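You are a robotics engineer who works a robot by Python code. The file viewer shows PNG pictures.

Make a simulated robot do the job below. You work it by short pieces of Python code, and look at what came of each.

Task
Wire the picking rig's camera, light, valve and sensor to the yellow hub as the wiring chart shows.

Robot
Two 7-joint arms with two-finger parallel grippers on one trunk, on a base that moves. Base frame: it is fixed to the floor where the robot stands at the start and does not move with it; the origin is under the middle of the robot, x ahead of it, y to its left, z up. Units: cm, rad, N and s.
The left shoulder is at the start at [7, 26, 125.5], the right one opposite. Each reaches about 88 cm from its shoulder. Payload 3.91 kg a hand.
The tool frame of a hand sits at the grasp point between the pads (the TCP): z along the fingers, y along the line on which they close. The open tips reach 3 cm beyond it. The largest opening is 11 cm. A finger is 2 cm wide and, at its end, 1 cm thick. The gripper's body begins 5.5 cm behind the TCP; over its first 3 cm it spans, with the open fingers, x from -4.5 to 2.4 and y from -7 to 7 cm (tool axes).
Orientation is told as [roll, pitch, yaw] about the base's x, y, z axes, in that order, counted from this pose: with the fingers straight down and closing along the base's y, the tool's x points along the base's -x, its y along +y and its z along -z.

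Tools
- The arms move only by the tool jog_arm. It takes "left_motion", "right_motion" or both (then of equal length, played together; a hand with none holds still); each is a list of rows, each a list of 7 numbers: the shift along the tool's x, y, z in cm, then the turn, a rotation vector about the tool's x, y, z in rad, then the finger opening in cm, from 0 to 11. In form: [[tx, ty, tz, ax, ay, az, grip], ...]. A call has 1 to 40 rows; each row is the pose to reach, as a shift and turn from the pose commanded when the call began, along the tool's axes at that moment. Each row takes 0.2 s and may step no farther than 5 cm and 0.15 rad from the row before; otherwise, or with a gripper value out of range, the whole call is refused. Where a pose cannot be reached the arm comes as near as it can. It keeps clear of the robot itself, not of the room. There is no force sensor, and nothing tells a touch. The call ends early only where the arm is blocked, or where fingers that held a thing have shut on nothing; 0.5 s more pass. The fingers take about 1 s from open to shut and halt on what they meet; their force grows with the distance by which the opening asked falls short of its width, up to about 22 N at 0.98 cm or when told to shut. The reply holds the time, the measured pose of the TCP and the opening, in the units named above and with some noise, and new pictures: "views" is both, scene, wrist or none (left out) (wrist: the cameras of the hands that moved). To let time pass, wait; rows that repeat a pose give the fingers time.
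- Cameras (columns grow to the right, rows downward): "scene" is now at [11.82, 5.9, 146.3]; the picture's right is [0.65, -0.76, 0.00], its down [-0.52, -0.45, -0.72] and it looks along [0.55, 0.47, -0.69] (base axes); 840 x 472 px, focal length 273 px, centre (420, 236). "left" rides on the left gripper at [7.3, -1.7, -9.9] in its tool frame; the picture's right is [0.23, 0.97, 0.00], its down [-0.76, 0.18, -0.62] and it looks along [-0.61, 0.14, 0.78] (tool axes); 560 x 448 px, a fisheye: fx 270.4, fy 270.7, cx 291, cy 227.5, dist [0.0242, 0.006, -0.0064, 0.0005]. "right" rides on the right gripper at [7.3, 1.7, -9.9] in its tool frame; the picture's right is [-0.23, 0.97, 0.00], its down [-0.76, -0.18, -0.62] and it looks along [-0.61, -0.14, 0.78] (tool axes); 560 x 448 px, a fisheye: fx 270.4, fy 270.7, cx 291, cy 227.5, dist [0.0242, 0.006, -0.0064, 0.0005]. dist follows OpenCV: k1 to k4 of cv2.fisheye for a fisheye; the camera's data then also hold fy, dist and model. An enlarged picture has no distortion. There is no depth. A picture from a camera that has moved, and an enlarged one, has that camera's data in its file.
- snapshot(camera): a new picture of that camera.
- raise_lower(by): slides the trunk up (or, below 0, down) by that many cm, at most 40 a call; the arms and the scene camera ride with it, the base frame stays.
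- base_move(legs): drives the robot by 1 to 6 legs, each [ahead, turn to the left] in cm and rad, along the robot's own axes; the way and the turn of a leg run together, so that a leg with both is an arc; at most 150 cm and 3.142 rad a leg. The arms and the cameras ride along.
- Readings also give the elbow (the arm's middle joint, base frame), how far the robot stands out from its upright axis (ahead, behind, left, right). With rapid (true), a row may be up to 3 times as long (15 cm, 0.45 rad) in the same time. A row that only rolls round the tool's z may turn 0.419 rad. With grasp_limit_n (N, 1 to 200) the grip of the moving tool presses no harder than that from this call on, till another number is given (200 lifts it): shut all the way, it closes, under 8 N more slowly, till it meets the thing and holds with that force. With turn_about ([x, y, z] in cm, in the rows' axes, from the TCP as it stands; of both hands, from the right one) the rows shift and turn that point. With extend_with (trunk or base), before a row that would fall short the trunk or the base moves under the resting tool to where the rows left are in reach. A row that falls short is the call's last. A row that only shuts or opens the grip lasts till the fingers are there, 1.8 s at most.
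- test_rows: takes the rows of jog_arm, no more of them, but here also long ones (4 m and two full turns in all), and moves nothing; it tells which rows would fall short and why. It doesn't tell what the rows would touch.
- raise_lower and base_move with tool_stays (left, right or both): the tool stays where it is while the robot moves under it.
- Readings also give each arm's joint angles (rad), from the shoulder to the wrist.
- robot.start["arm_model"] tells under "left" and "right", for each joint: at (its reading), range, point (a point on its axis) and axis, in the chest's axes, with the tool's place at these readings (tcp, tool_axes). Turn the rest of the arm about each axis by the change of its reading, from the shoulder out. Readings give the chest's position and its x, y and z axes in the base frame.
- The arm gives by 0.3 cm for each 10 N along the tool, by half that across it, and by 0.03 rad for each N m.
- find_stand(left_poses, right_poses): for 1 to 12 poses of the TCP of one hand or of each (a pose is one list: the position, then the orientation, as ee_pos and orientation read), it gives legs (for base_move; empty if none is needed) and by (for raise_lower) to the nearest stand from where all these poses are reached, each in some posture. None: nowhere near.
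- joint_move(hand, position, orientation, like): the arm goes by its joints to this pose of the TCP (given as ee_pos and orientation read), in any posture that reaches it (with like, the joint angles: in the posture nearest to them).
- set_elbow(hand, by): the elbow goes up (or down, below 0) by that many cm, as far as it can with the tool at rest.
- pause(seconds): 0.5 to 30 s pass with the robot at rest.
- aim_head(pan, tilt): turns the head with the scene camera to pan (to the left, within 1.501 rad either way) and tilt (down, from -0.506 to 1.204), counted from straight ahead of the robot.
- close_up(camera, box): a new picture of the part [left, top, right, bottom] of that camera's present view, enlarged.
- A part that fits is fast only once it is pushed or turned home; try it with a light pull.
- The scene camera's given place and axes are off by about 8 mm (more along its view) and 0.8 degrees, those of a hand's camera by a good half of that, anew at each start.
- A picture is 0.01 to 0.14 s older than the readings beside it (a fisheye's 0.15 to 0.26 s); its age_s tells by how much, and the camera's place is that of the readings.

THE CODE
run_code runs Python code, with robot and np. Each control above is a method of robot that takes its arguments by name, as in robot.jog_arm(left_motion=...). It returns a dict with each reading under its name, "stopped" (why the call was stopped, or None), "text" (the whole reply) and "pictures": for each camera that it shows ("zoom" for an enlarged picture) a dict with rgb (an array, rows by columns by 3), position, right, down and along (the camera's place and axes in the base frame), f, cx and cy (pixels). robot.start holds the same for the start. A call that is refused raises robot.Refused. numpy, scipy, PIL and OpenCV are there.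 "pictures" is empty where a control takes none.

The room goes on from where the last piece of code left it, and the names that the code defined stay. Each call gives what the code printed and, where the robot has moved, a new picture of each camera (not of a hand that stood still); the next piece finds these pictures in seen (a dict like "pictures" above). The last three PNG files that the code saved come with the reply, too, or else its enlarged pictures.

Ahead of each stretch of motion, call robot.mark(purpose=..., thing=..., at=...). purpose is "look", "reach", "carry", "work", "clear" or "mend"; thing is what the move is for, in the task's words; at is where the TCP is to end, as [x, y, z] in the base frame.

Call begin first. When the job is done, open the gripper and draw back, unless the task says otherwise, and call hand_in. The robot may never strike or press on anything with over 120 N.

Request:
begin()

```text
The code runs in /workdir/runs/start0.
time_s: 0.0
left_ee_pos: [37.49, 41.38, 116.9]
left_orientation: [0.001, 0.0, 0.001]
left_gripper_width: 10.98
left_joint angles: [-0.279, 2.293, 0.403, 2.25, -1.117, 0.538, 2.63]
left_elbow: [16.99, 53.53, 149.99]
right_ee_pos: [31.37, 3.78, 124.07]
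right_orientation: [-0.001, 0.002, -0.004]
right_gripper_width: 11.01
right_joint angles: [2.32, -0.047, -1.44, 1.958, -1.307, 0.712, -2.557]
right_elbow: [34.21, -21.32, 151.67]
trunk travel left (down, up): [-76.5, 17.5]
robot x, y, heading: [-0.17, -0.08, 0.002]
stands out: [42.7, 28.4, 61.9, 32.3]
chest position: [0.08, 0.06, 125.45]
chest axes: [[1.0, 0.0, -0.0001], [0.0, 1.0, -0.0002], [0.0001, 0.0002, 1.0]]
head pan, tilt: [0.712, 0.764]
at 0 s; pictures: scene, right, left
```

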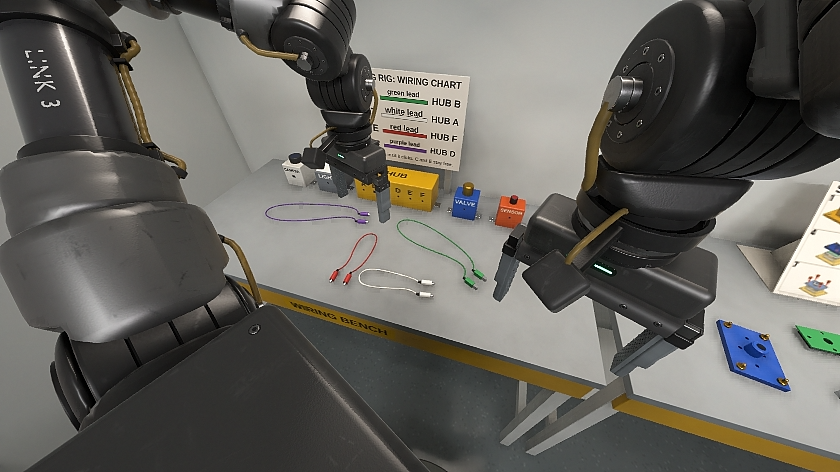

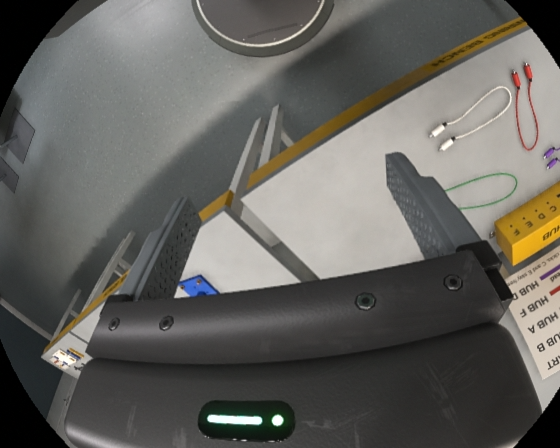

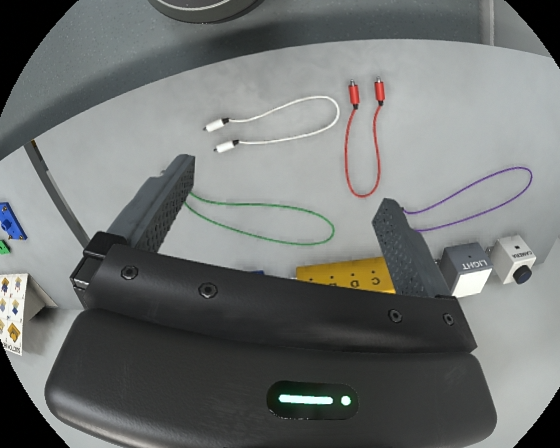

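```python
from PIL import Image
import json
print(robot.start.keys())
for k,v in robot.start['pictures'].items():
    print(k,{a:b for a,b in v.items() if a!='rgb'})
print(robot.start['arm_model'])
a=robot.close_up(camera='scene',box=[350,60,490,180])
b=robot.close_up(camera='scene',box=[270,140,550,250])
c=robot.close_up(camera='scene',box=[250,190,510,310])
print(a['text'])
```

```text
dict_keys(['stopped', 'text', 'time_s', 'left_ee_pos', 'left_orientation', 'left_gripper_width', 'left_joint angles', 'left_elbow', 'right_ee_pos', 'right_orientation', 'right_gripper_width', 'right_joint angles', 'right_elbow', 'trunk travel left (down, up)', 'robot x, y, heading', 'stands out', 'chest position', 'chest axes', 'head pan, tilt', 'pictures', 'arm_model'])
scene {'position': array([ 11.82,   5.9 , 146.3 ]), 'right': array([ 6.530e-01, -7.573e-01,  1.000e-04]), 'down': array([-0.5246, -0.4524, -0.7212]), 'along': array([ 0.5462,  0.4709, -0.6927]), 'f': 273.0, 'cx': 420.0, 'cy': 236.0, 'age_s': 0.019}
right {'position': array([ 24.03,   5.44, 133.92]), 'right': array([ 2.271e-01,  9.738e-01, -3.000e-04]), 'down': array([ 0.7617, -0.1775,  0.6232]), 'along': array([ 0.6069, -0.1417, -0.7821]), 'f': 270.4, 'cx': 291.0, 'cy': 227.5, 'fy': 270.7, 'dist': array([ 0.0242,  0.006 , -0.0064,  0.0005]), 'model': 'fisheye', 'age_s': 0.219}
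left {'position': array([ 30.15,  39.6 , 126.69]), 'right': array([-2.289e-01,  9.735e-01,  4.000e-04]), 'down': array([0.761 , 0.1786, 0.6237]), 'along': array([ 0.607 ,  0.1431, -0.7817]), 'f': 270.4, 'cx': 291.0, 'cy': 227.5, 'fy': 270.7, 'dist': array([ 0.0242,  0.006 , -0.0064,  0.0005]), 'model': 'fisheye', 'age_s': 0.256}
{'left': {'at': [-0.27978, 2.29354, 0.40404, 2.24938, -1.11719, 0.53809, 2.62951], 'range': [[-1.15192, 2.96706], [-0.40143, 2.56563], [-2.56563, 2.56563], [0.03491, 2.51327], [-1.46608, 1.46608], [-2.00713, 2.00713], [-3.00197, 3.00197]], 'point': [[6.98, 18.75, 0.01], [6.98, 25.99, 0.01], [9.06, 34.5, 7.23], [16.89, 53.56, 24.17], [33.98, 39.24, 17.03], [37.45, 41.19, 10.38], [37.46, 41.2, 4.88]], 'axis': [[0.0, -1.0, -0.0002], [0.9611, 0.0001, -0.2761], [-0.1826, -0.7499, -0.6359], [0.1874, 0.6083, -0.7712], [-0.748, -0.4205, -0.5135], [-0.4902, 0.8716, 0.0002], [-0.001, -0.0008, 1.0]], 'slides': [False, False, False, False, False, False, False], 'tcp': [37.47, 41.21, -8.62], 'tool_axes': [[-1.0, -0.0003, -0.001], [-0.0003, 1.0, 0.0008], [0.001, 0.0008, -1.0]]}, 'right': {'at': [2.31867, -0.0466, -1.43937, 1.95861, -1.30708, 0.71209, -2.55621], 'range': [[-1.15192, 2.96706], [-0.40143, 2.56563], [-2.56563, 2.56563], [0.03491, 2.51327], [-1.46608, 1.46608], [-2.00713, 2.00713], [-3.00197, 3.00197]], 'point': [[6.98, -18.81, 0.0], [6.98, -26.04, 0.0], [15.3, -25.52, 7.72], [34.31, -21.22, 25.92], [27.2, 0.95, 23.37], [31.42, 3.75, 17.51], [31.42, 3.75, 12.01]], 'axis': [[0.0, -1.0, -0.0002], [0.6802, 0.0002, -0.733], [0.7322, 0.0464, 0.6795], [-0.6699, -0.1311, 0.7308], [0.6313, 0.4174, 0.6536], [-0.5518, 0.834, 0.0004], [-0.0001, 0.0004, -1.0]], 'slides': [False, False, False, False, False, False, False], 'tcp': [31.42, 3.75, -1.49], 'tool_axes':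 [[-1.0, 0.0009, 0.0001], [0.0009, 1.0, 0.0004], [-0.0001, 0.0004, -1.0]]}}
3.93 times; it has an f, cx and cy of its own
at 0 s; pictures: 002_zoom.png, 003_zoom.png, 004_zoom.png
```

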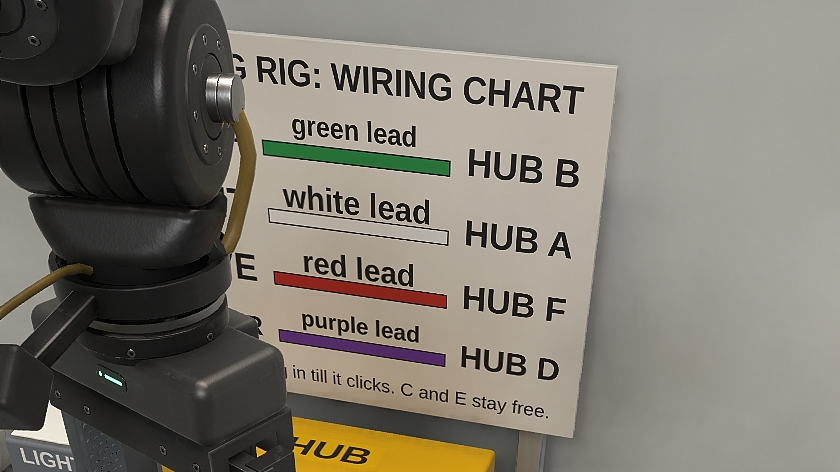

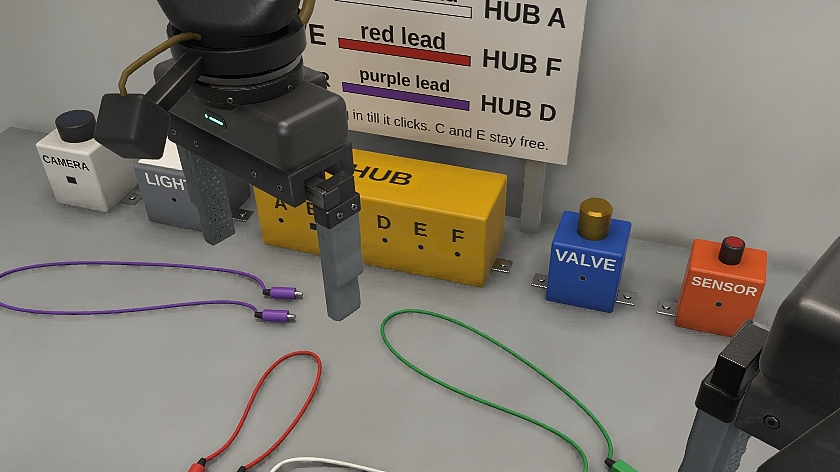

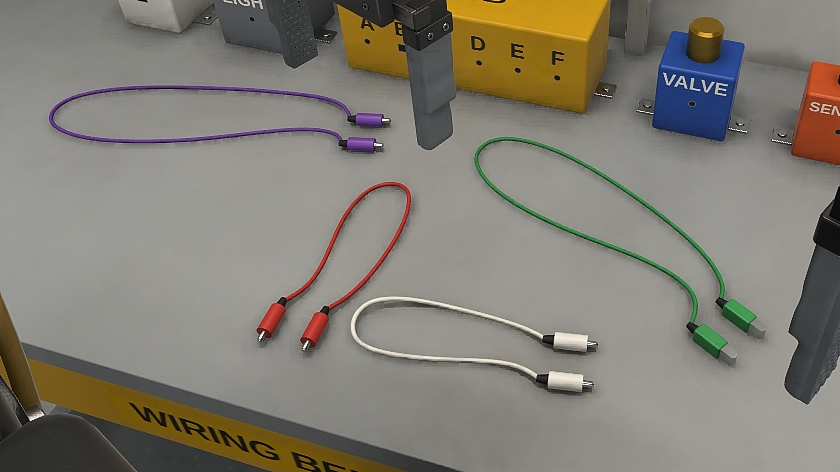

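```python
z1=robot.close_up(camera='scene',box=[405,255,495,305])
z2=robot.close_up(camera='scene',box=[385,170,535,235])
z3=robot.close_up(camera='scene',box=[275,145,385,205])
print(z1['text'],z2['text'],z3['text'])
```

```text
9.33 times; it has an f, cx and cy of its own 5.60 times; it has an f, cx and cy of its own 7.64 times; it has an f, cx and cy of its own
at 0 s; pictures: 005_zoom.png, 006_zoom.png, 007_zoom.png
```

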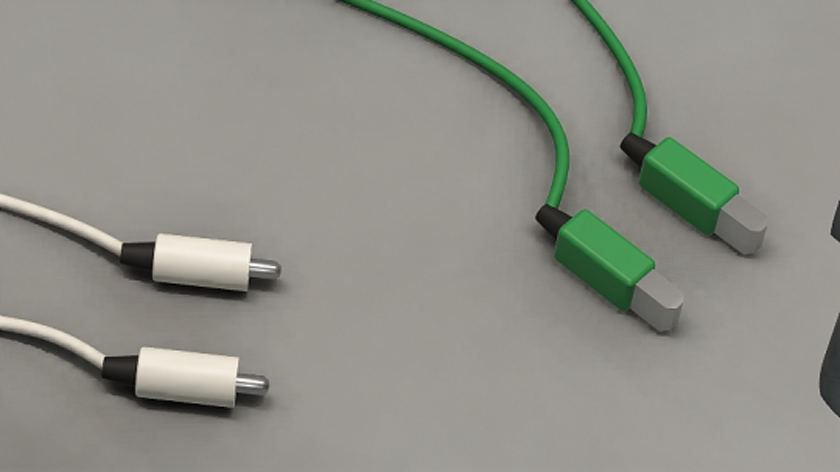

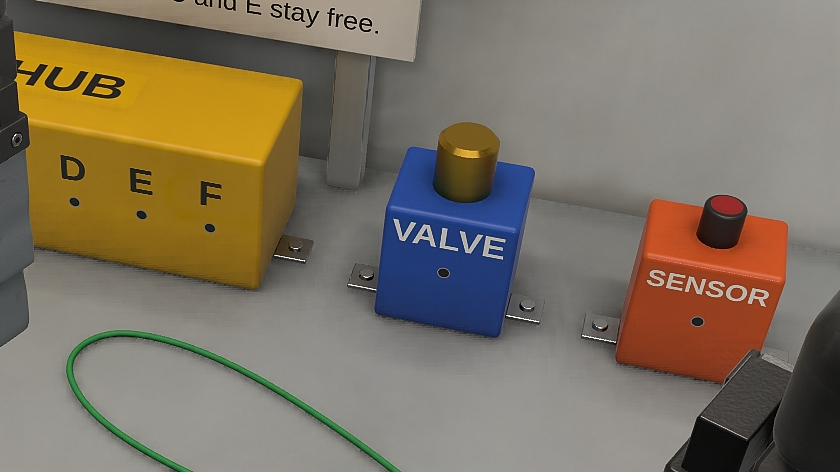

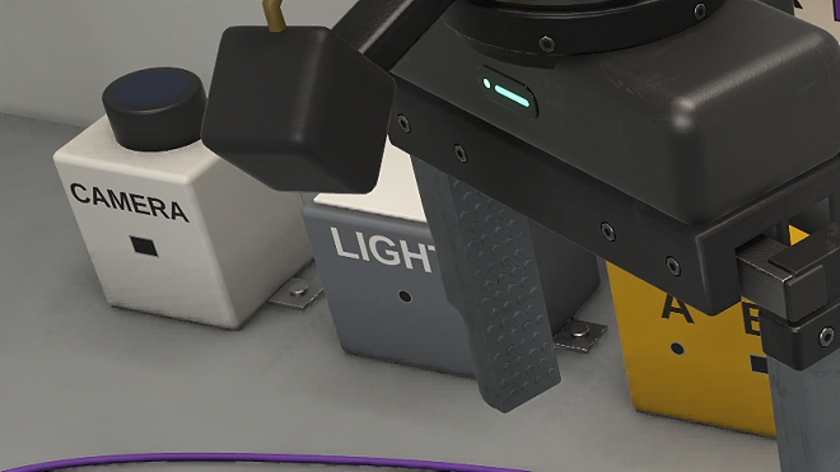

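```python
l1=robot.close_up(camera='left',box=[185,100,265,165])
l2=robot.close_up(camera='left',box=[325,60,405,125])
l3=robot.close_up(camera='left',box=[400,190,555,310])
print(l1['text'],l2['text'],l3['text'])
print({a:b for a,b in l1['pictures']['zoom'].items() if a!='rgb'})
```

```text
5.98 times; it has an f, cx and cy of its own 5.44 times; it has an f, cx and cy of its own 1.96 times; it has an f, cx and cy of its own
{'position': array([ 30.15,  39.6 , 126.69]), 'right': array([-2.289e-01,  9.735e-01,  4.000e-04]), 'down': array([0.761 , 0.1786, 0.6237]), 'along': array([ 0.607 ,  0.1431, -0.7817]), 'f': 1615.7, 'cx': 717.9, 'cy': 901.3, 'age_s': 0.256}
at 0 s; pictures: 008_zoom.png, 009_zoom.png, 010_zoom.png
```

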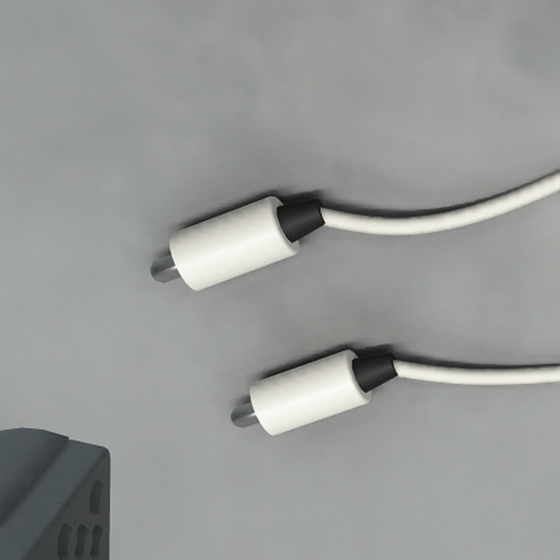

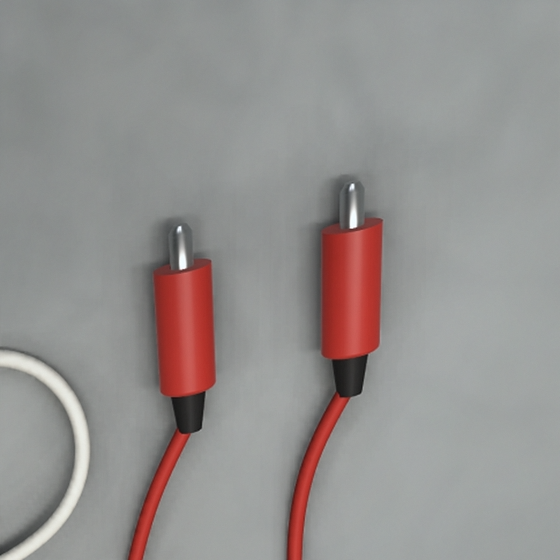

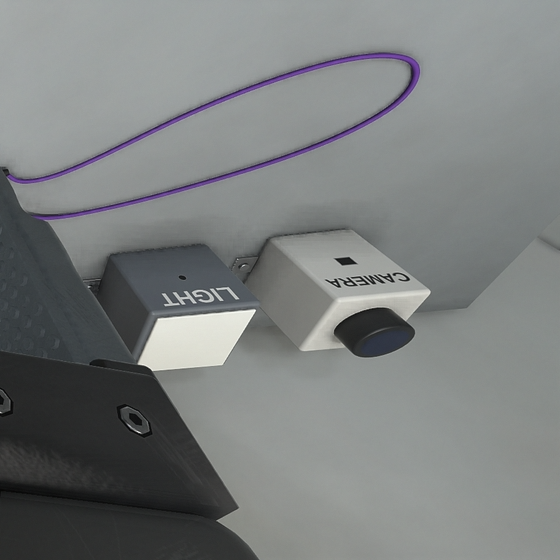

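```python
import cv2
from scipy.spatial.transform import Rotation as Rot
from scipy.optimize import least_squares
np.set_printoptions(precision=3,suppress=True,linewidth=160)
def Z(r): return r['pictures']['zoom']
def ray(p,uv):
    u,v=uv
    if p.get('model')=='fisheye':
        K=np.array([[p['f'],0,p['cx']],[0,p['fy'],p['cy']],[0,0,1.]])
        x,y=cv2.fisheye.undistortPoints(np.array([[[u,v]]],float),K,np.array(p['dist'],float))[0,0]
    else:
        x=(u-p['cx'])/p['f']; y=(v-p['cy'])/p['f']
    d=x*np.array(p['right'])+y*np.array(p['down'])+np.array(p['along'])
    return np.array(p['position'],float), d/np.linalg.norm(d)
def proj(p,X):
    d=np.array(X,float)-p['position']
    c=np.array([d@p['right'],d@p['down'],d@p['along']])
    if p.get('model')=='fisheye':
        r=np.hypot(c[0],c[1]); th=np.arctan2(r,c[2]); k=p['dist']
        td=th*(1+k[0]*th**2+k[1]*th**4+k[2]*th**6+k[3]*th**8)
        return np.array([p['cx']+p['f']*td*c[0]/r,p['cy']+p['fy']*td*c[1]/r])
    return np.array([p['cx']+p['f']*c[0]/c[2],p['cy']+p['f']*c[1]/c[2]])
def tri(*obs):
    A=np.zeros((3,3));b=np.zeros(3);R=[]
    for p,uv in obs:
        o,d=ray(p,uv);M=np.eye(3)-np.outer(d,d);A+=M;b+=M@o;R.append((o,M))
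    X=np.linalg.solve(A,b)
    return X,np.array([np.linalg.norm(M@(X-o)) for o,M in R])
def onz(p,uv,z):
    o,d=ray(p,uv); return o+d*(z-o[2])/d[2]
S0=robot.start['pictures']
print('white near tip',tri((Z(z1),(268,385)),(Z(l1),(152,272))))
print('white near boot',tri((Z(z1),(104,368)),(Z(l1),(324,212))))
print('white far tip',tri((Z(z1),(281,270)),(Z(l1),(233,417))))
print('white far boot',tri((Z(z1),(122,254)),(Z(l1),(396,365))))
print('red1 tip',tri((Z(c),(304,351)),(Z(l2),(180,223))))
print('red2 tip',tri((Z(c),(260,343)),(Z(l2),(351,180))))
print('cam sock',tri((Z(z3),(144,246)),(Z(l3),(345,261))))
print('light sock',tri((Z(z3),(405,296)),(Z(l3),(182,277))))
print('cam corner low',tri((Z(z3),(236,328)),(Z(l3),(270,237))))
```

```text
white near tip (array([44.941, 29.284, 86.534]), array([0.501, 0.501]))
white near boot (array([42.636, 33.196, 86.196]), array([0.574, 0.574]))
white far tip (array([48.093, 31.378, 86.722]), array([0.484, 0.484]))
white far boot (array([45.791, 35.282, 86.483]), array([0.594, 0.594]))
red1 tip (array([32.42 , 49.964, 85.23 ]), array([0.725, 0.725]))
red2 tip (array([30.68 , 53.877, 84.563]), array([0.752, 0.752]))
cam sock (array([ 74.903, 166.037,  52.136]), array([0.935, 0.935]))
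light sock (array([ 44.968,  67.055, 105.194]), array([1.028, 1.028]))
cam corner low (array([ 56.314, 107.681,  79.46 ]), array([1.391, 1.391]))
at 0 s; pictures: none, as the robot has not moved
```

```python
zt=85.0
P=lambda p,uv,z=zt: onz(p,uv,z)
print('table edge',P(S0['scene'],(228,274)),P(S0['scene'],(605,386)))
print('cam front bottom',P(Z(z3),(110,306)),P(Z(z3),(236,328)))
print('light front bottom',P(Z(z3),(345,353)))
print('hub front bottom',P(Z(z3),(636,409)),P(Z(z2),(257,289)))
print('valve',P(Z(z2),(376,314)),P(Z(z2),(499,337)))
print('sensor',P(Z(z2),(617,361)))
for n,uv in dict(g1tip=(676,320),g1boot=(542,213),g2tip=(760,242),g2boot=(627,143),w1tip=(268,385),w1boot=(104,368),w2tip=(281,270),w2boot=(122,254)).items():
    print(n,P(Z(z1),uv,zt+.8))
for n,uv in dict(p1tip=(384,148),p1boot=(339,143),p2tip=(390,122),p2boot=(348,118),pl=(51,118),gl=(480,145),wl=(353,325),rl=(398,183),r1tip=(304,351),r1boot=(327,307),r2tip=(260,343),r2boot=(285,298)).items():
    print(n,P(Z(c),uv,zt+.8))
def ortho(p,z,x0,x1,y0,y1,s=8,yaw=0,org=(0,0)):
    H=int((x1-x0)*s);W=int((y1-y0)*s)
    xs=x1-(np.arange(H)+.5)/s; ys=y1-(np.arange(W)+.5)/s
    X,Y=np.meshgrid(xs,ys,indexing='ij')
    cs,sn=np.cos(yaw),np.sin(yaw)
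    d=np.stack([org[0]+cs*X-sn*Y,org[1]+sn*X+cs*Y,np.full_like(X,z)],-1)-p['position']
    c0=d@p['right'];c1=d@p['down'];c2=d@p['along']
    if p.get('model')=='fisheye':
        r=np.hypot(c0,c1); th=np.arctan2(r,c2); k=p['dist']
        td=th*(1+k[0]*th**2+k[1]*th**4+k[2]*th**6+k[3]*th**8)
        U=p['cx']+p['f']*td*c0/r;V=p['cy']+p['fy']*td*c1/r
    else:
        U=p['cx']+p['f']*c0/c2;V=p['cy']+p['f']*c1/c2
        U[c2<=0]=-1
    im=cv2.remap(np.ascontiguousarray(p['rgb']),U.astype('f4'),V.astype('f4'),cv2.INTER_CUBIC)
    for x in range(int(np.ceil(x0/10))*10,int(x1)+1,10):
        r=int((x1-x)*s);cv2.line(im,(0,r),(W,r),(0,160,255),1);cv2.putText(im,str(x),(2,r-2),0,.45,(0,255,255),1)
    for y in range(int(np.ceil(y0/10))*10,int(y1)+1,10):
        cc=int((y1-y)*s);cv2.line(im,(cc,0),(cc,H),(0,160,255),1);cv2.putText(im,str(y),(cc+2,12),0,.45,(0,255,255),1)
    return im
Image.fromarray(ortho(S0['scene'],zt,-10,110,-20,120,7)).save('o1.png')
```

```text
table edge [12.896 78.59  85.   ] [ 51.253 -10.474  85.   ]
cam front bottom [ 48.592 107.259  85.   ] [ 51.787 100.392  85.   ]
light front bottom [54.167 94.14  85.   ]
hub front bottom [60.768 79.037 85.   ] [72.071 52.714 85.   ]
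valve [75.004 45.509 85.   ] [78.151 38.48  85.   ]
sensor [80.917 31.865 85.   ]
g1tip [54.085 22.158 85.8  ]
g1boot [54.751 27.207 85.8  ]
g2tip [58.041 21.771 85.8  ]
g2boot [58.636 26.754 85.8  ]
w1tip [44.787 29.605 85.8  ]
w1boot [42.22 33.44 85.8 ]
w2tip [48.094 31.772 85.8  ]
w2boot [45.512 35.639 85.8  ]
p1tip [53.153 64.282 85.8  ]
p1boot [50.603 68.46  85.8  ]
p2tip [56.426 67.01  85.8  ]
p2boot [53.912 70.967 85.8  ]
pl [32.902 95.328 85.8  ]
gl [60.036 57.033 85.8  ]
wl [36.03  48.914 85.8  ]
rl [50.508 59.206 85.8  ]
r1tip [31.605 49.914 85.8  ]
r1boot [35.827 52.141 85.8  ]
r2tip [29.704 53.367 85.8  ]
r2boot [34.057 55.731 85.8  ]
at 0 s; pictures: o1.png
```

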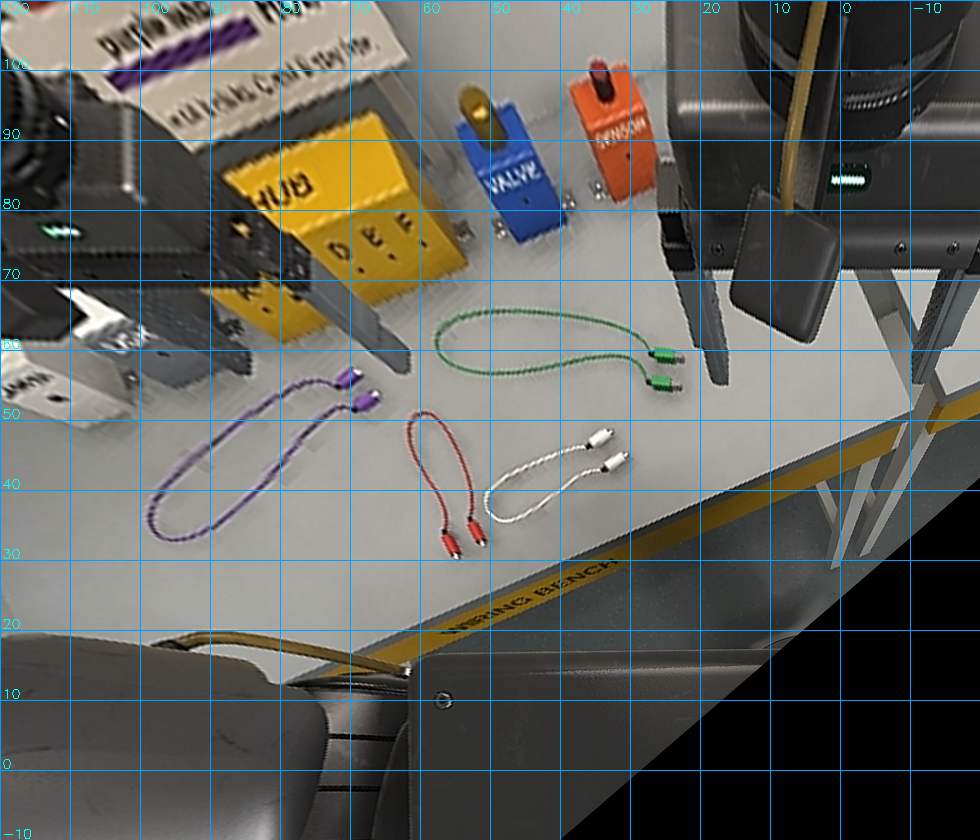

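```python
TH=0.407
def Rz(a): return Rot.from_euler('z',a).as_matrix()
def B(X): return Rz(-TH)@np.array(X,float)   # base -> bench (u,v,z)
def W(X): return Rz(TH)@np.array(X,float)
print('table left end',B(P(S0['scene'],(250,173))),B(P(S0['scene'],(207,204))))
print('table right end',B(P(S0['scene'],(605,386))))
print('leg foot',B(P(S0['scene'],(503,443),0)),B(P(S0['right'],(259,119),0)))
for uv in [(192,5),(210,35),(262,56),(310,42),(333,5)]:
    print(uv,[P(S0['right'],uv,z) for z in (0,20,30)])
for i in range(3):
    s=robot.snapshot(camera='left'); print(s['text'],{a:b for a,b in s['pictures']['left'].items() if a in('position','right','along')})
r1=robot.close_up(camera='right',box=[150,0,400,150])
r2=robot.close_up(camera='left',box=[100,0,540,120])
r3=robot.close_up(camera='scene',box=[0,0,420,472])
```

```text
table left end [ 89.331 100.689  85.   ] [66.754 99.994 85.   ]
table right end [ 42.92  -29.907  85.   ]
leg foot [ 46.013 -26.568   0.   ] [ 44.729 -39.609   0.   ]
(192, 5) [array([ -7.891, -33.29 ,   0.   ]), array([ -3.124, -27.506,  20.   ]), array([ -0.74 , -24.614,  30.   ])]
(210, 35) [array([  9.448, -29.413,   0.   ]), array([ 11.625, -24.208,  20.   ]), array([ 12.714, -21.605,  30.   ])]
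(262, 56) [array([26.679, -8.919,  0.   ]), array([26.283, -6.774, 20.   ]), array([26.086, -5.702, 30.   ])]
(310, 42) [array([25.278, 13.966,  0.   ]), array([25.091, 12.693, 20.   ]), array([24.998, 12.056, 30.   ])]
(333, 5) [array([ 9.764, 27.81 ,  0.   ]), array([11.894, 24.469, 20.   ]), array([12.959, 22.799, 30.   ])]
taken {'position': array([ 30.15,  39.6 , 126.69]), 'right': array([-0.229,  0.974,  0.   ]), 'along': array([ 0.607,  0.143, -0.782])}
taken {'position': array([ 30.15,  39.6 , 126.69]), 'right': array([-0.229,  0.974,  0.   ]), 'along': array([ 0.607,  0.143, -0.782])}
taken {'position': array([ 30.15,  39.6 , 126.69]), 'right': array([-0.229,  0.974,  0.   ]), 'along': array([ 0.607,  0.143, -0.782])}
at 0 s; pictures: 014_zoom.png, 015_zoom.png, 016_zoom.png
```

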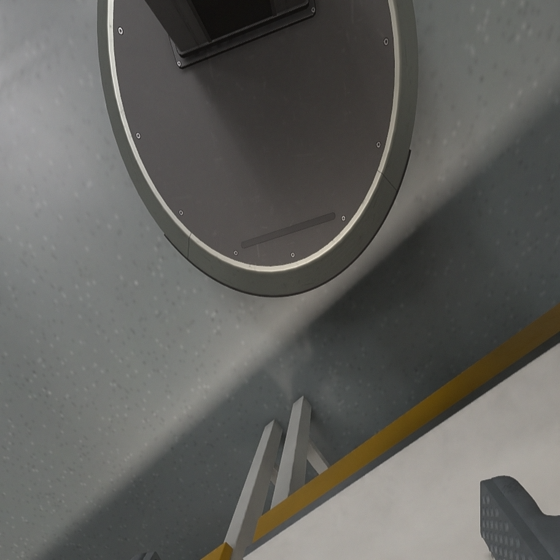

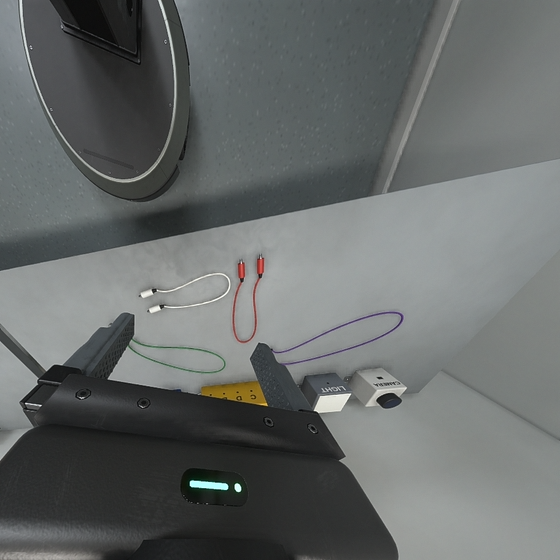

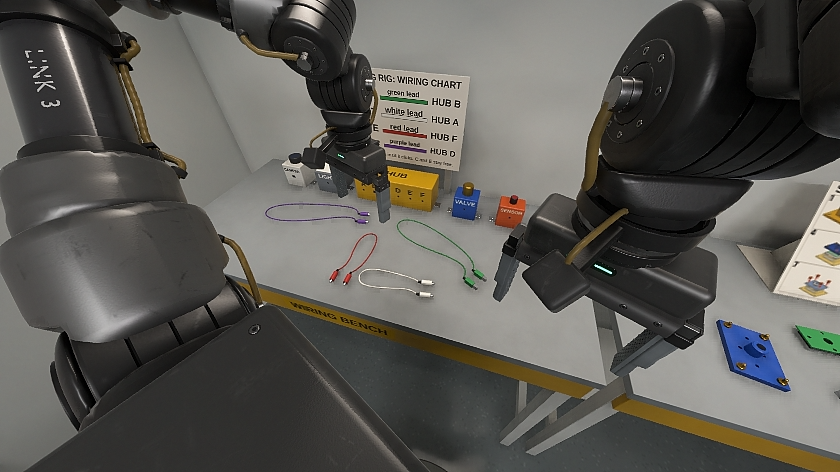

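```python
print('wall',B(P(Z(r2),(373,190),0)),B(P(Z(r2),(430,10),0)))
print('column plate',P(Z(r1),(180,68),30),P(Z(r1),(315,14),30))
AM=robot.start['arm_model']
def fk(h,q):
    m=AM[h];R=np.eye(3);t=np.zeros(3);pts=[]
    for i in range(7):
        p=np.array(m['point'][i]);a=np.array(m['axis'][i]);a=a/np.linalg.norm(a)
        pts.append(R@p+t)
        Ri=Rot.from_rotvec(a*(q[i]-m['at'][i])).as_matrix()
        t=R@(p-Ri@p)+t;R=R@Ri
    return R@np.array(m['tcp'])+t,R@np.array(m['tool_axes']).T,pts
R0=np.diag([-1.,1,-1])
def Rtool(yaw,tilt,roll=0): # tilt>0: fingers lean toward heading
    return Rot.from_euler('xyz',[roll,-tilt,yaw]).as_matrix()@R0
print(Rtool(0,.4))
def ik(h,p,R,q0,w=0.02):
    lo,hi=np.array(AM[h]['range']).T
    def f(q):
        t,Rq,_=fk(h,q)
        return np.r_[(t-p),30*Rot.from_matrix(Rq.T@R).as_rotvec(),w*(q-q0)]
    r=least_squares(f,np.clip(q0,lo+.03,hi-.03),bounds=(lo+.02,hi-.02),max_nfev=60)
    return r.x,np.linalg.norm(r.fun[:6])
def simpath(h,stand,poses,q0,zc=125.45,n=8):
    # poses in bench frame: (u,v,z,yaw,tilt); stand (u,v,heading rel. bench)
    q=np.array(q0);t,R,_=fk(h,q)
    e=Rot.from_matrix(R@R0).as_euler('xyz')
    cur=np.r_[Rz(stand[2])@t+[stand[0],stand[1],zc],e[2]+stand[2],-e[1]]
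    for name,ps in poses:
        ps=np.array(ps,float);worst=0
        for s in np.linspace(0,1,n+1)[1:]:
            x=cur+(ps-cur)*s
            q,er=ik(h,Rz(-stand[2])@(x[:3]-[stand[0],stand[1],zc]),Rtool(x[3]-stand[2],x[4]),q)
            worst=max(worst,er)
        cur=ps;el=Rz(stand[2])@fk(h,q)[2][3]+[stand[0],stand[1],zc]
        print(f'{h} {name:8s} err {er:.2f} worst {worst:.2f}',q.round(2),el.round(0))
T=.38
Rp=[('p2',(78,41.5,88,-1.42,T)),('D',(84,32,92,0,T)),('p1',(74,40,88,-1.42,T)),('sensor',(84,-6.6,92,0,T)),('r1',(51,33.5,88,-3.06,T)),('F',(84,23,92,0,T)),('r2',(51,37.5,88,-3.06,T)),('valve',(84,8,92,0,T)),('w1',(52,12,88,-1.39,T)),('A',(84,45,92,0,T)),('g1',(60,1,88,-2.1,T)),('B',(84,41,92,0,T))]
Lp=[('g2',(63,-1,88,-2.1,T)),('cam',(84,75.5,92,0,T)),('g1',(60,1,88,-2.1,T)),('B',(84,41,92,0,T)),('w2',(56,12,88,-1.39,T)),('light',(84,61,92,0,T)),('p2',(78,41.5,88,-1.42,T)),('D',(84,32,92,0,T)),('r1',(51,33.5,88,-3.06,T)),('F',(84,23,92,0,T))]
simpath('right',(22,31,0),Rp,AM['right']['at'])
simpath('left',(22,31,0),Lp,AM['left']['at'])
```

```text
wall [ 44.495 118.613   0.   ] [ -2.222 117.668  -0.   ]
column plate [ -4.585 -10.89   30.   ] [-4.763 10.909 30.   ]
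[[-0.921  0.     0.389]
 [ 0.     1.     0.   ]
 [-0.389  0.    -0.921]]
right p2       err 7.68 worst 7.68 [ 1.46 -0.38 -1.89  0.85 -1.45 -0.08 -2.05] [ 63.  22. 121.]
right D        err 0.10 worst 6.26 [ 1.85 -0.3  -2.55  1.33 -0.63  0.09 -2.98] [ 64.  18. 133.]
right p1       err 5.75 worst 5.75 [ 1.49 -0.38 -1.96  0.99 -1.45  0.   -1.91] [ 63.  22. 122.]
right sensor   err 13.89 worst 13.89 [ 1.9   0.38 -2.55  1.93 -0.89 -0.48 -2.98] [ 64.  -7. 135.]
right r1       err 0.00 worst 2.28 [ 1.43 -0.11 -1.88  1.82 -1.22  0.16  0.27] [ 66.  12. 119.]
right F        err 2.13 worst 2.13 [ 1.89 -0.11 -2.55  1.57 -0.63 -0.07 -2.98] [ 65.  11. 135.]
right r2       err 0.00 worst 0.00 [ 1.38 -0.2  -1.81  1.68 -1.31  0.16  0.23] [ 65.  15. 118.]
right valve    err 7.52 worst 7.52 [ 1.91  0.15 -2.55  1.81 -0.74 -0.3  -2.98] [ 65.   1. 136.]
right w1       err 0.00 worst 2.01 [ 1.74 -0.21 -2.47  2.37 -1.05 -0.26 -0.92] [ 65.  15. 129.]
right A        err 5.38 worst 5.38 [ 1.77 -0.38 -2.34  1.18 -0.76  0.05 -2.98] [ 63.  21. 130.]
right g1       err 0.00 worst 0.54 [ 1.58  0.5  -2.12  2.06 -1.41 -0.06 -1.07] [ 64. -11. 124.]
right B        err 2.93 worst 2.93 [ 1.79 -0.38 -2.42  1.19 -0.73  0.1  -2.98] [ 63.  21. 131.]
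left g2       err 44.90 worst 44.90 [-1.13  2.55  0.99  2.33 -0.34  0.07  1.21] [ 59.  76. 138.]
left cam      err 1.16 worst 36.41 [-1.13  2.55  0.2   1.58 -0.22  0.03  2.55] [ 59.  78. 136.]
left g1       err 43.06 worst 43.06 [-1.13  2.55  0.98  2.36 -0.34  0.06  1.22] [ 59.  76. 138.]
left B        err 17.06 worst 38.34 [-1.13  2.55  0.79  2.   -0.59 -0.22  2.8 ] [ 59.  76. 137.]
left w2       err 33.54 worst 33.54 [-1.13  2.55  0.89  2.45 -0.33 -0.16  1.78] [ 59.  76. 138.]
left light    err 5.53 worst 28.41 [-1.13  2.55  0.53  1.81 -0.49 -0.15  2.66] [ 59.  77. 137.]
left p2       err 14.46 worst 14.46 [-1.13  2.55  0.61  2.   -0.3   0.08  1.45] [ 59.  77. 137.]
left D        err 23.27 worst 23.27 [-1.13  2.55  0.86  2.05 -0.58 -0.22  2.84] [ 59.  76. 138.]
left r1       err 21.05 worst 21.05 [-1.13  2.55  0.79  2.45 -0.59  0.15  0.24] [ 59.  76. 137.]
left F        err 29.89 worst 29.89 [-1.13  2.55  0.92  2.09 -0.55 -0.21  2.87] [ 59.  76. 138.]
at 0 s; pictures: none, as the robot has not moved
```

```python
import time
def rotv(a,th):
    K=np.array([[0,-a[2],a[1]],[a[2],0,-a[0]],[-a[1],a[0],0]]);return np.eye(3)+np.sin(th)*K+(1-np.cos(th))*K@K
MD={h:(np.array(AM[h]['point']),np.array(AM[h]['axis'])/np.linalg.norm(AM[h]['axis'],axis=1)[:,None],np.array(AM[h]['at']),np.array(AM[h]['tcp']),np.array(AM[h]['tool_axes']).T,np.array(AM[h]['range']).T) for h in AM}
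def fkj(h,q):
    Pn,Ax,at,tcp,TA,_=MD[h];R=np.eye(3);t=np.zeros(3);pts=[];axs=[]
    for i in range(7):
        pts.append(R@Pn[i]+t);axs.append(R@Ax[i])
        Ri=rotv(Ax[i],q[i]-at[i]);t=R@(Pn[i]-Ri@Pn[i])+t;R=R@Ri
    p=R@tcp+t;pts=np.array(pts);axs=np.array(axs)
    return p,R@TA,pts,np.vstack([np.cross(axs,p-pts).T,30*axs.T])
def ik2(h,p,R,q0,it=60,null=0.1):
    lo,hi=MD[h][5];q=np.clip(np.array(q0,float),lo+.02,hi-.02)
    for k in range(it):
        t,Rq,pts,J=fkj(h,q)
        e=np.r_[p-t,30*Rot.from_matrix(R@Rq.T).as_rotvec()]
        Jp=J.T@np.linalg.inv(J@J.T+1.0*np.eye(6))
        g=np.maximum(0,.6-(q-lo))-np.maximum(0,.6-(hi-q))
        dq=Jp@e+(np.eye(7)-Jp@J)@g*(null if k<it-4 else 0)
        dq*=min(1,.3/max(1e-9,abs(dq).max()))
        q=np.clip(q+dq,lo+.02,hi-.02)
    return q,np.linalg.norm(e),pts
for h in('left','right'):
    p,R,pts,J=fkj(h,np.zeros(7));print(h,p,pts[3],pts[5],R)
rng=np.random.default_rng(0)
def sols(h,stand,ps,zc,n=14):
    out=[];lo,hi=MD[h][5]
    for i in range(n):
        q,e,pts=ik2(h,Rz(-stand[2])@(np.array(ps[:3])-[stand[0],stand[1],zc]),Rtool(ps[3]-stand[2],ps[4]),rng.uniform(lo,hi),null=.5)
        if e<.05 and not any(np.linalg.norm(q-o[0])<.7 for o in out):
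            out.append((q,Rz(stand[2])@pts[3]+[stand[0],stand[1],zc],min((q-lo).min(),(hi-q).min())))
    return out
t0=time.time()
for h,L in(('right',Rp),('left',Lp)):
    for n,ps in L:
        for q,el,m in sols(h,(24,31,0),ps,130): print(h,n,q.round(2),el.round(0),round(m,2))
print(time.time()-t0)
print(robot.test_rows(right_motion=[[-10,0,10,0,0,0,5]]))
```

```text
left [  6.986  26.012 -87.793] [ 10.089  26.003 -37.836] [  6.996  26.013 -68.793] [[-1. -0. -0.]
 [-0.  1.  0.]
 [ 0.  0. -1.]]
right [  7.001 -26.034 -87.811] [ 10.089 -26.044 -37.849] [  6.993 -26.036 -68.811] [[-1.  0.  0.]
 [ 0.  1.  0.]
 [-0.  0. -1.]]
right D [ 0.6  -0.17 -0.59  1.38 -0.19 -1.66  0.8 ] [ 54.  13. 101.] 0.23
right D [ 1.34 -0.04 -1.64  1.17 -1.27 -0.54  2.73] [ 68.  10. 121.] 0.19
right D [ 0.65 -0.2  -0.44  1.3  -0.84 -1.65  1.31] [ 55.  14. 102.] 0.2
right D [ 0.63 -0.18 -0.78  1.34  0.58 -1.66  0.21] [ 54.  14. 101.] 0.22
right sensor [ 1.48  0.83 -1.91  1.59 -0.87 -0.32  2.26] [ 58. -21. 126.] 0.59
right sensor [ 0.47  0.12  0.04  1.6   0.76 -1.74 -0.81] [51.  0. 98.] 0.26
right r1 [ 1.42 -0.17 -2.06  1.8  -1.04  0.12  0.29] [ 67.  14. 123.] 0.23
right F [ 0.56 -0.03 -0.69  1.52  0.67 -1.72  0.02] [53.  8. 99.] 0.29
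right F [ 1.44  0.17 -1.83  1.44 -1.16 -0.45  2.8 ] [ 68.   1. 124.] 0.2
right F [ 0.5  -0.1  -0.34  1.55 -0.39 -1.71  0.74] [52. 10. 98.] 0.3
right r2 [ 1.42 -0.27 -2.05  1.67 -1.05  0.17  0.28] [ 66.  18. 123.] 0.13
right valve [ 0.41 -0.04  0.    1.7  -0.23 -1.73  0.22] [49.  6. 97.] 0.28
right valve [ 1.49  0.53 -1.91  1.63 -1.   -0.43  2.61] [ 65. -12. 126.] 0.39
right valve [ 0.46  0.09 -0.36  1.66  0.7  -1.75 -0.34] [50.  3. 97.] 0.26
right w1 [ 1.48 -0.13 -2.38  2.3  -1.31 -0.35 -0.88] [ 68.  12. 125.] 0.15
right g1 [ 1.56  0.42 -2.31  2.03 -1.23 -0.13 -1.03] [ 66.  -9. 127.] 0.24
right B [ 0.91 -0.3  -0.73  0.9  -1.03 -1.4   1.79] [ 60.  18. 110.] 0.1
right B [ 1.21 -0.3  -1.34  0.76 -1.26 -0.79  2.41] [ 64.  19. 118.] 0.1
right B [ 0.7  -0.33 -0.77  1.1   0.17 -1.56  0.66] [ 55.  19. 105.] 0.07
left cam [ 1.5   0.93 -1.97  1.5  -0.79 -0.21  2.11] [ 56.  86. 127.] 0.6
left cam [ 1.49 -0.14  1.92  1.44  1.1  -0.4  -2.85] [ 69.  54. 126.] 0.15
left cam [ 0.57  0.04  0.7   1.51 -0.71 -1.72  0.  ] [ 53.  60. 100.] 0.29
left cam [ 0.51  0.07  0.49  1.56 -0.04 -1.7  -0.46] [52. 61. 99.] 0.3
left B [ 1.44  0.23 -1.83  1.48 -1.14 -0.46  2.79] [ 68.  63. 124.] 0.22
left B [ 0.51 -0.02 -0.53  1.58  0.32 -1.71  0.21] [52. 55. 98.] 0.29
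left B [ 0.48 -0.07 -0.34  1.59 -0.24 -1.71  0.59] [51. 53. 98.] 0.29
left w2 [ 0.07 -0.37 -0.89  1.67  0.05 -1.66 -0.54] [35. 41. 96.] 0.04
left w2 [ 1.23 -0.3  -1.86  1.59 -1.02 -0.49  1.94] [ 64.  43. 117.] 0.1
left light [ 0.44  0.11 -0.16  1.66  0.71 -1.75 -0.55] [50. 61. 97.] 0.26
left light [ 1.51  0.68 -1.97  1.63 -0.91 -0.38  2.47] [ 62.  79. 127.] 0.54
left p2 [ 1.34  0.43 -1.81  1.53 -0.87 -0.06  1.19] [ 65.  70. 121.] 0.6
left p2 [ 0.43 -0.18 -0.22  1.53  0.85 -1.95 -1.94] [49. 50. 97.] 0.06
left p2 [ 0.38 -0.3   0.05  1.59  0.23 -1.9  -1.58] [47. 46. 97.] 0.1
left D [ 0.61 -0.18 -0.39  1.36 -0.8  -1.67  1.23] [ 55.  49. 101.] 0.22
left D [ 0.61 -0.14 -0.76  1.39  0.59 -1.67  0.18] [ 54.  50. 101.] 0.26
left r1 [ 1.41  0.   -2.06  1.95 -1.01  0.02  0.41] [ 68.  54. 123.] 0.4
left F [ 1.23 -0.24 -1.39  0.86 -1.29 -0.75  2.49] [ 65.  45. 118.] 0.16
left F [ 0.68 -0.31 -0.8   1.15  0.47 -1.58  0.38] [ 55.  43. 104.] 0.09
left F [ 0.8  -0.27 -0.62  1.04 -0.9  -1.52  1.57] [ 59.  45. 107.] 0.13
4.034924268722534
{'stopped': None, 'text': 'every row is in reach', 'every row is in reach': '', 'pictures': {}}
at 0 s; pictures: scene
```

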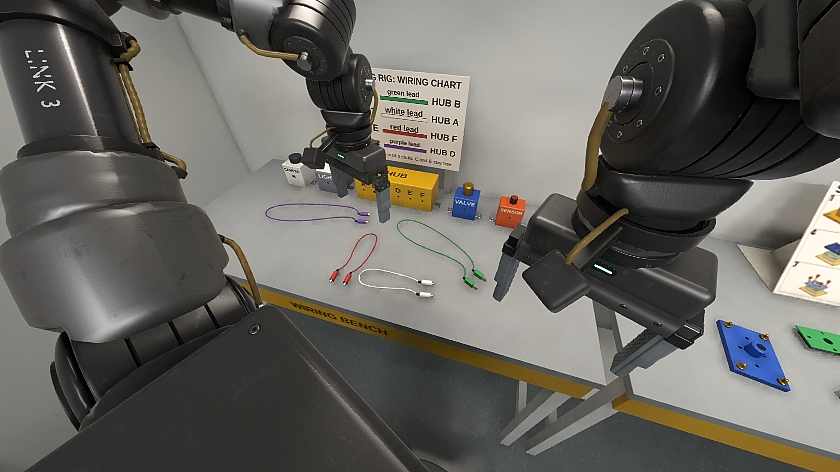

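```python
T=.35
AllP=[('p2',(78,42.5,88.4,-1.42,T)),('D',(84,32,92,0,T)),('p1',(74,41,88.4,-1.42,T)),('sensor',(84,-6.6,92,0,T)),('r1',(52,33.5,88.4,-3.06,T)),('F',(84,23,92,0,T)),('r2',(52,37.5,88.4,-3.06,T)),('valve',(84,8,92,0,T)),('g2',(63,0,88.4,-2.1,T)),('cam',(84,75.5,92,0,T)),('g1',(60,2,88.4,-2.1,T)),('B',(84,41,92,0,T)),('w2',(56,13,88.4,-1.39,T)),('light',(84,61,92,0,T)),('w1',(52,13,88.4,-1.39,T)),('A',(84,45,92,0,T))]
def run(stand,zc,verbose=False,n=5):
    h='left';lo,hi=MD[h][5];q=np.array([1.3,.9,-1.9,1.6,-.9,0,1.2]);cur=np.array(AllP[0][1]);mm=9;we=0;j2=0
    for name,ps in AllP:
        ps=np.array(ps,float)
        for s in np.linspace(0,1,n+1)[1:]:
            x=cur+(ps-cur)*s
            q,e,pts=ik2(h,Rz(-stand[2])@(x[:3]-[stand[0],stand[1],zc]),Rtool(x[3]-stand[2],x[4]),q,it=14,null=.5)
            mm=min(mm,(q-lo).min(),(hi-q).min());we=max(we,e);j2=max(j2,q[1])
        cur=ps
        if verbose: print(f'{name:7s}',q.round(2),(Rz(stand[2])@pts[3]+[stand[0],stand[1],zc]).round(0),round(e,2))
    return round(mm,2),round(we,2),round(j2,2)
for hd in(-.3,-.5,-.7):
  for su in(32,37):
    for sv in (28,35):
      for zc in(125,135):
        b=np.array([su,sv,0])-Rz(hd)@[7,26,0]
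        print(hd,su,sv,zc,b[:2].round(1),run((b[0],b[1],hd),zc))
```

```text
-0.3 32 28 125 [17.6  5.2] (np.float64(0.02), np.float64(2.15), np.float64(1.51))
-0.3 32 28 135 [17.6  5.2] (np.float64(0.02), np.float64(135.74), np.float64(1.35))
-0.3 32 35 125 [17.6 12.2] (np.float64(0.04), np.float64(0.0), np.float64(1.48))
-0.3 32 35 135 [17.6 12.2] (np.float64(0.14), np.float64(0.0), np.float64(1.36))
-0.3 37 28 125 [22.6  5.2] (np.float64(0.02), np.float64(8.26), np.float64(1.64))
-0.3 37 28 135 [22.6  5.2] (np.float64(0.11), np.float64(0.0), np.float64(1.49))
-0.3 37 35 125 [22.6 12.2] (np.float64(0.02), np.float64(4.67), np.float64(1.61))
-0.3 37 35 135 [22.6 12.2] (np.float64(0.11), np.float64(0.0), np.float64(1.47))
-0.5 32 28 125 [13.4  8.5] (np.float64(0.02), np.float64(2.13), np.float64(1.7))
-0.5 32 28 135 [13.4  8.5] (np.float64(0.02), np.float64(133.97), np.float64(1.51))
-0.5 32 35 125 [13.4 15.5] (np.float64(0.04), np.float64(0.0), np.float64(1.68))
-0.5 32 35 135 [13.4 15.5] (np.float64(0.15), np.float64(0.0), np.float64(1.52))
-0.5 37 28 125 [18.4  8.5] (np.float64(0.02), np.float64(8.28), np.float64(1.83))
-0.5 37 28 135 [18.4  8.5] (np.float64(0.1), np.float64(0.0), np.float64(1.64))
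-0.5 37 35 125 [18.4 15.5] (np.float64(0.02), np.float64(4.78), np.float64(1.81))
-0.5 37 35 135 [18.4 15.5] (np.float64(0.11), np.float64(0.0), np.float64(1.62))
-0.7 32 28 125 [ 9.9 12.6] (np.float64(0.02), np.float64(2.09), np.float64(1.9))
-0.7 32 28 135 [ 9.9 12.6] (np.float64(0.26), np.float64(1.72), np.float64(1.68))
-0.7 32 35 125 [ 9.9 19.6] (np.float64(0.04), np.float64(0.0), np.float64(1.88))
-0.7 32 35 135 [ 9.9 19.6] (np.float64(0.08), np.float64(0.01), np.float64(1.66))
-0.7 37 28 125 [14.9 12.6] (np.float64(0.02), np.float64(8.29), np.float64(2.03))
-0.7 37 28 135 [14.9 12.6] (np.float64(0.1), np.float64(0.0), np.float64(1.74))
-0.7 37 35 125 [14.9 19.6] (np.float64(0.02), np.float64(4.91), np.float64(2.0))
-0.7 37 35 135 [14.9 19.6] (np.float64(0.11), np.float64(0.0), np.float64(1.73))
at 0 s; pictures: none, as the robot has not moved
```

```python
for hd,su,sv,zc in[(-.35,33,34,136),(-.35,36,34,141),(-.35,30,34,131)]:
    b=np.array([su,sv,0])-Rz(hd)@[7,26,0]
    print(hd,su,sv,zc,b[:2].round(1),W(b));print(run((b[0],b[1],hd),zc,True,8))
```

```text
-0.35 33 34 136 [17.5 12. ] [11.338 17.929  0.   ]
p2      [ 1.22  1.15 -1.92  1.44 -0.63  0.18  0.81] [ 60.  60. 129.] 0.0
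D       [ 1.22  0.89 -1.7   1.57 -0.95 -0.5   2.49] [ 65.  52. 127.] 0.0
p1      [ 1.2   1.2  -1.93  1.61 -0.59  0.06  0.87] [ 59.  61. 129.] 0.0
sensor  [ 1.21 -0.2  -1.36  0.33 -1.01 -0.61  2.22] [ 62.  12. 124.] 0.0
r1      [ 1.19  0.96 -2.04  2.11 -1.   -0.22 -0.1 ] [ 64.  54. 126.] 0.0
F       [ 1.23  0.69 -1.66  1.49 -1.07 -0.55  2.63] [ 68.  44. 125.] 0.0
r2      [ 1.16  1.07 -2.03  2.1  -1.   -0.22 -0.22] [ 61.  58. 127.] 0.0
valve   [ 1.23  0.31 -1.58  1.16 -1.17 -0.57  2.68] [ 69.  30. 123.] 0.0
g2      [ 1.29  0.26 -1.97  1.53 -0.78 -0.08  1.03] [ 69.  28. 125.] 0.0
cam     [ 1.09  1.24 -1.94  0.69 -0.47  0.45  1.76] [ 57.  62. 128.] 0.0
g1      [ 1.27  0.31 -1.96  1.67 -0.79 -0.18  1.07] [ 69.  30. 124.] 0.0
B       [ 1.24  1.07 -1.78  1.57 -0.82 -0.4   2.32] [ 62.  57. 129.] 0.0
w2      [ 1.09  0.62 -1.89  2.1  -0.79 -0.73  1.68] [ 66.  43. 120.] 0.0
light   [ 1.13  1.32 -1.74  1.27 -0.63 -0.05  1.91] [ 56.  64. 130.] 0.0
w1      [ 1.02  0.58 -1.87  2.18 -0.85 -0.85  1.77] [ 65.  42. 118.] 0.0
A       [ 1.14  1.15 -1.65  1.53 -0.81 -0.37  2.2 ] [ 60.  60. 128.] 0.0
(np.float64(0.2), np.float64(0.0), np.float64(1.41))
-0.35 36 34 141 [20.5 12. ] [14.093 19.117  0.   ]
p2      [ 1.08  1.12 -1.94  1.42 -0.49  0.14  0.81] [ 63.  59. 131.] 0.0
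D       [ 1.05  0.89 -1.62  1.57 -0.86 -0.59  2.43] [ 67.  52. 128.] 0.0
p1      [ 1.02  1.17 -1.9   1.58 -0.47  0.02  0.83] [ 61.  61. 131.] 0.0
sensor  [ 1.08 -0.17 -1.29  0.44 -0.91 -0.73  2.18] [ 64.  14. 124.] 0.0
r1      [ 1.    0.92 -2.    2.03 -0.92 -0.32 -0.17] [ 65.  54. 126.] 0.0
F       [ 1.02  0.69 -1.48  1.48 -1.03 -0.69  2.52] [ 68.  45. 125.] 0.0
r2      [ 0.97  1.02 -1.98  2.02 -0.9  -0.31 -0.29] [ 63.  57. 127.] 0.0
valve   [ 1.03  0.31 -1.39  1.15 -1.13 -0.77  2.54] [ 69.  31. 123.] 0.0
g2      [ 1.17  0.23 -1.97  1.48 -0.73 -0.16  0.97] [ 70.  28. 125.] 0.0
cam     [ 0.88  1.23 -1.87  0.71 -0.3   0.43  1.84] [ 58.  63. 131.] 0.0
g1      [ 1.14  0.28 -1.97  1.61 -0.74 -0.26  1.01] [ 70.  30. 124.] 0.0
B       [ 1.06  1.07 -1.71  1.57 -0.7  -0.48  2.27] [ 64.  58. 130.] 0.0
w2      [ 0.94  0.6  -1.91  2.01 -0.63 -0.8   1.5 ] [ 67.  43. 121.] 0.0
light   [ 0.97  1.3  -1.75  1.28 -0.47 -0.07  1.93] [ 58.  64. 133.] 0.0
w1      [ 0.87  0.57 -1.9   2.07 -0.63 -0.92  1.53] [ 65.  42. 119.] 0.0
A       [ 1.01  1.14 -1.66  1.54 -0.67 -0.42  2.18] [ 62.  60. 131.] 0.0
(np.float64(0.23), np.float64(0.0), np.float64(1.37))
-0.35 30 34 131 [14.5 12. ] [ 8.583 16.742  0.   ]
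p2      [ 1.35  1.15 -1.91  1.42 -0.77  0.24  0.81] [ 58.  59. 126.] 0.0
D       [ 1.43  0.88 -1.85  1.54 -0.99 -0.37  2.54] [ 64.  51. 126.] 0.0
p1      [ 1.37  1.21 -1.97  1.61 -0.72  0.13  0.89] [ 56.  61. 127.] 0.0
sensor  [ 1.37 -0.34 -2.39  0.25 -0.99  0.32  2.81] [ 57.   9. 122.] 0.17
r1      [ 1.38  0.99 -2.08  2.16 -1.06 -0.1  -0.05] [ 61.  55. 125.] 0.0
F       [ 1.42  0.67 -1.82  1.47 -1.07 -0.4   2.68] [ 66.  43. 126.] 0.0
r2      [ 1.37  1.1  -2.07  2.16 -1.08 -0.09 -0.17] [ 59.  58. 126.] 0.0
valve   [ 1.39  0.29 -1.73  1.13 -1.17 -0.4   2.73] [ 67.  29. 124.] 0.0
g2      [ 1.41  0.28 -1.97  1.56 -0.81  0.02  1.07] [ 67.  29. 124.] 0.0
cam     [ 1.26  1.2  -1.99  0.57 -0.64  0.52  1.65] [ 56.  61. 125.] 0.0
g1      [ 1.38  0.34 -1.93  1.7  -0.85 -0.09  1.11] [ 67.  31. 123.] 0.0
B       [ 1.42  1.06 -1.86  1.54 -0.9  -0.31  2.35] [ 60.  57. 127.] 0.0
w2      [ 1.27  0.63 -1.92  2.16 -0.87 -0.61  1.82] [ 65.  42. 120.] 0.0
light   [ 1.33  1.3  -1.81  1.22 -0.77 -0.01  1.88] [ 54.  63. 127.] 0.0
w1      [ 1.26  0.57 -1.98  2.26 -0.89 -0.73  1.95] [ 66.  40. 120.] 0.0
A       [ 1.4   1.13 -1.84  1.51 -0.87 -0.27  2.25] [ 59.  59. 127.] 0.0
(np.float64(0.06), np.float64(0.17), np.float64(1.42))
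at 0 s; pictures: none, as the robot has not moved
```

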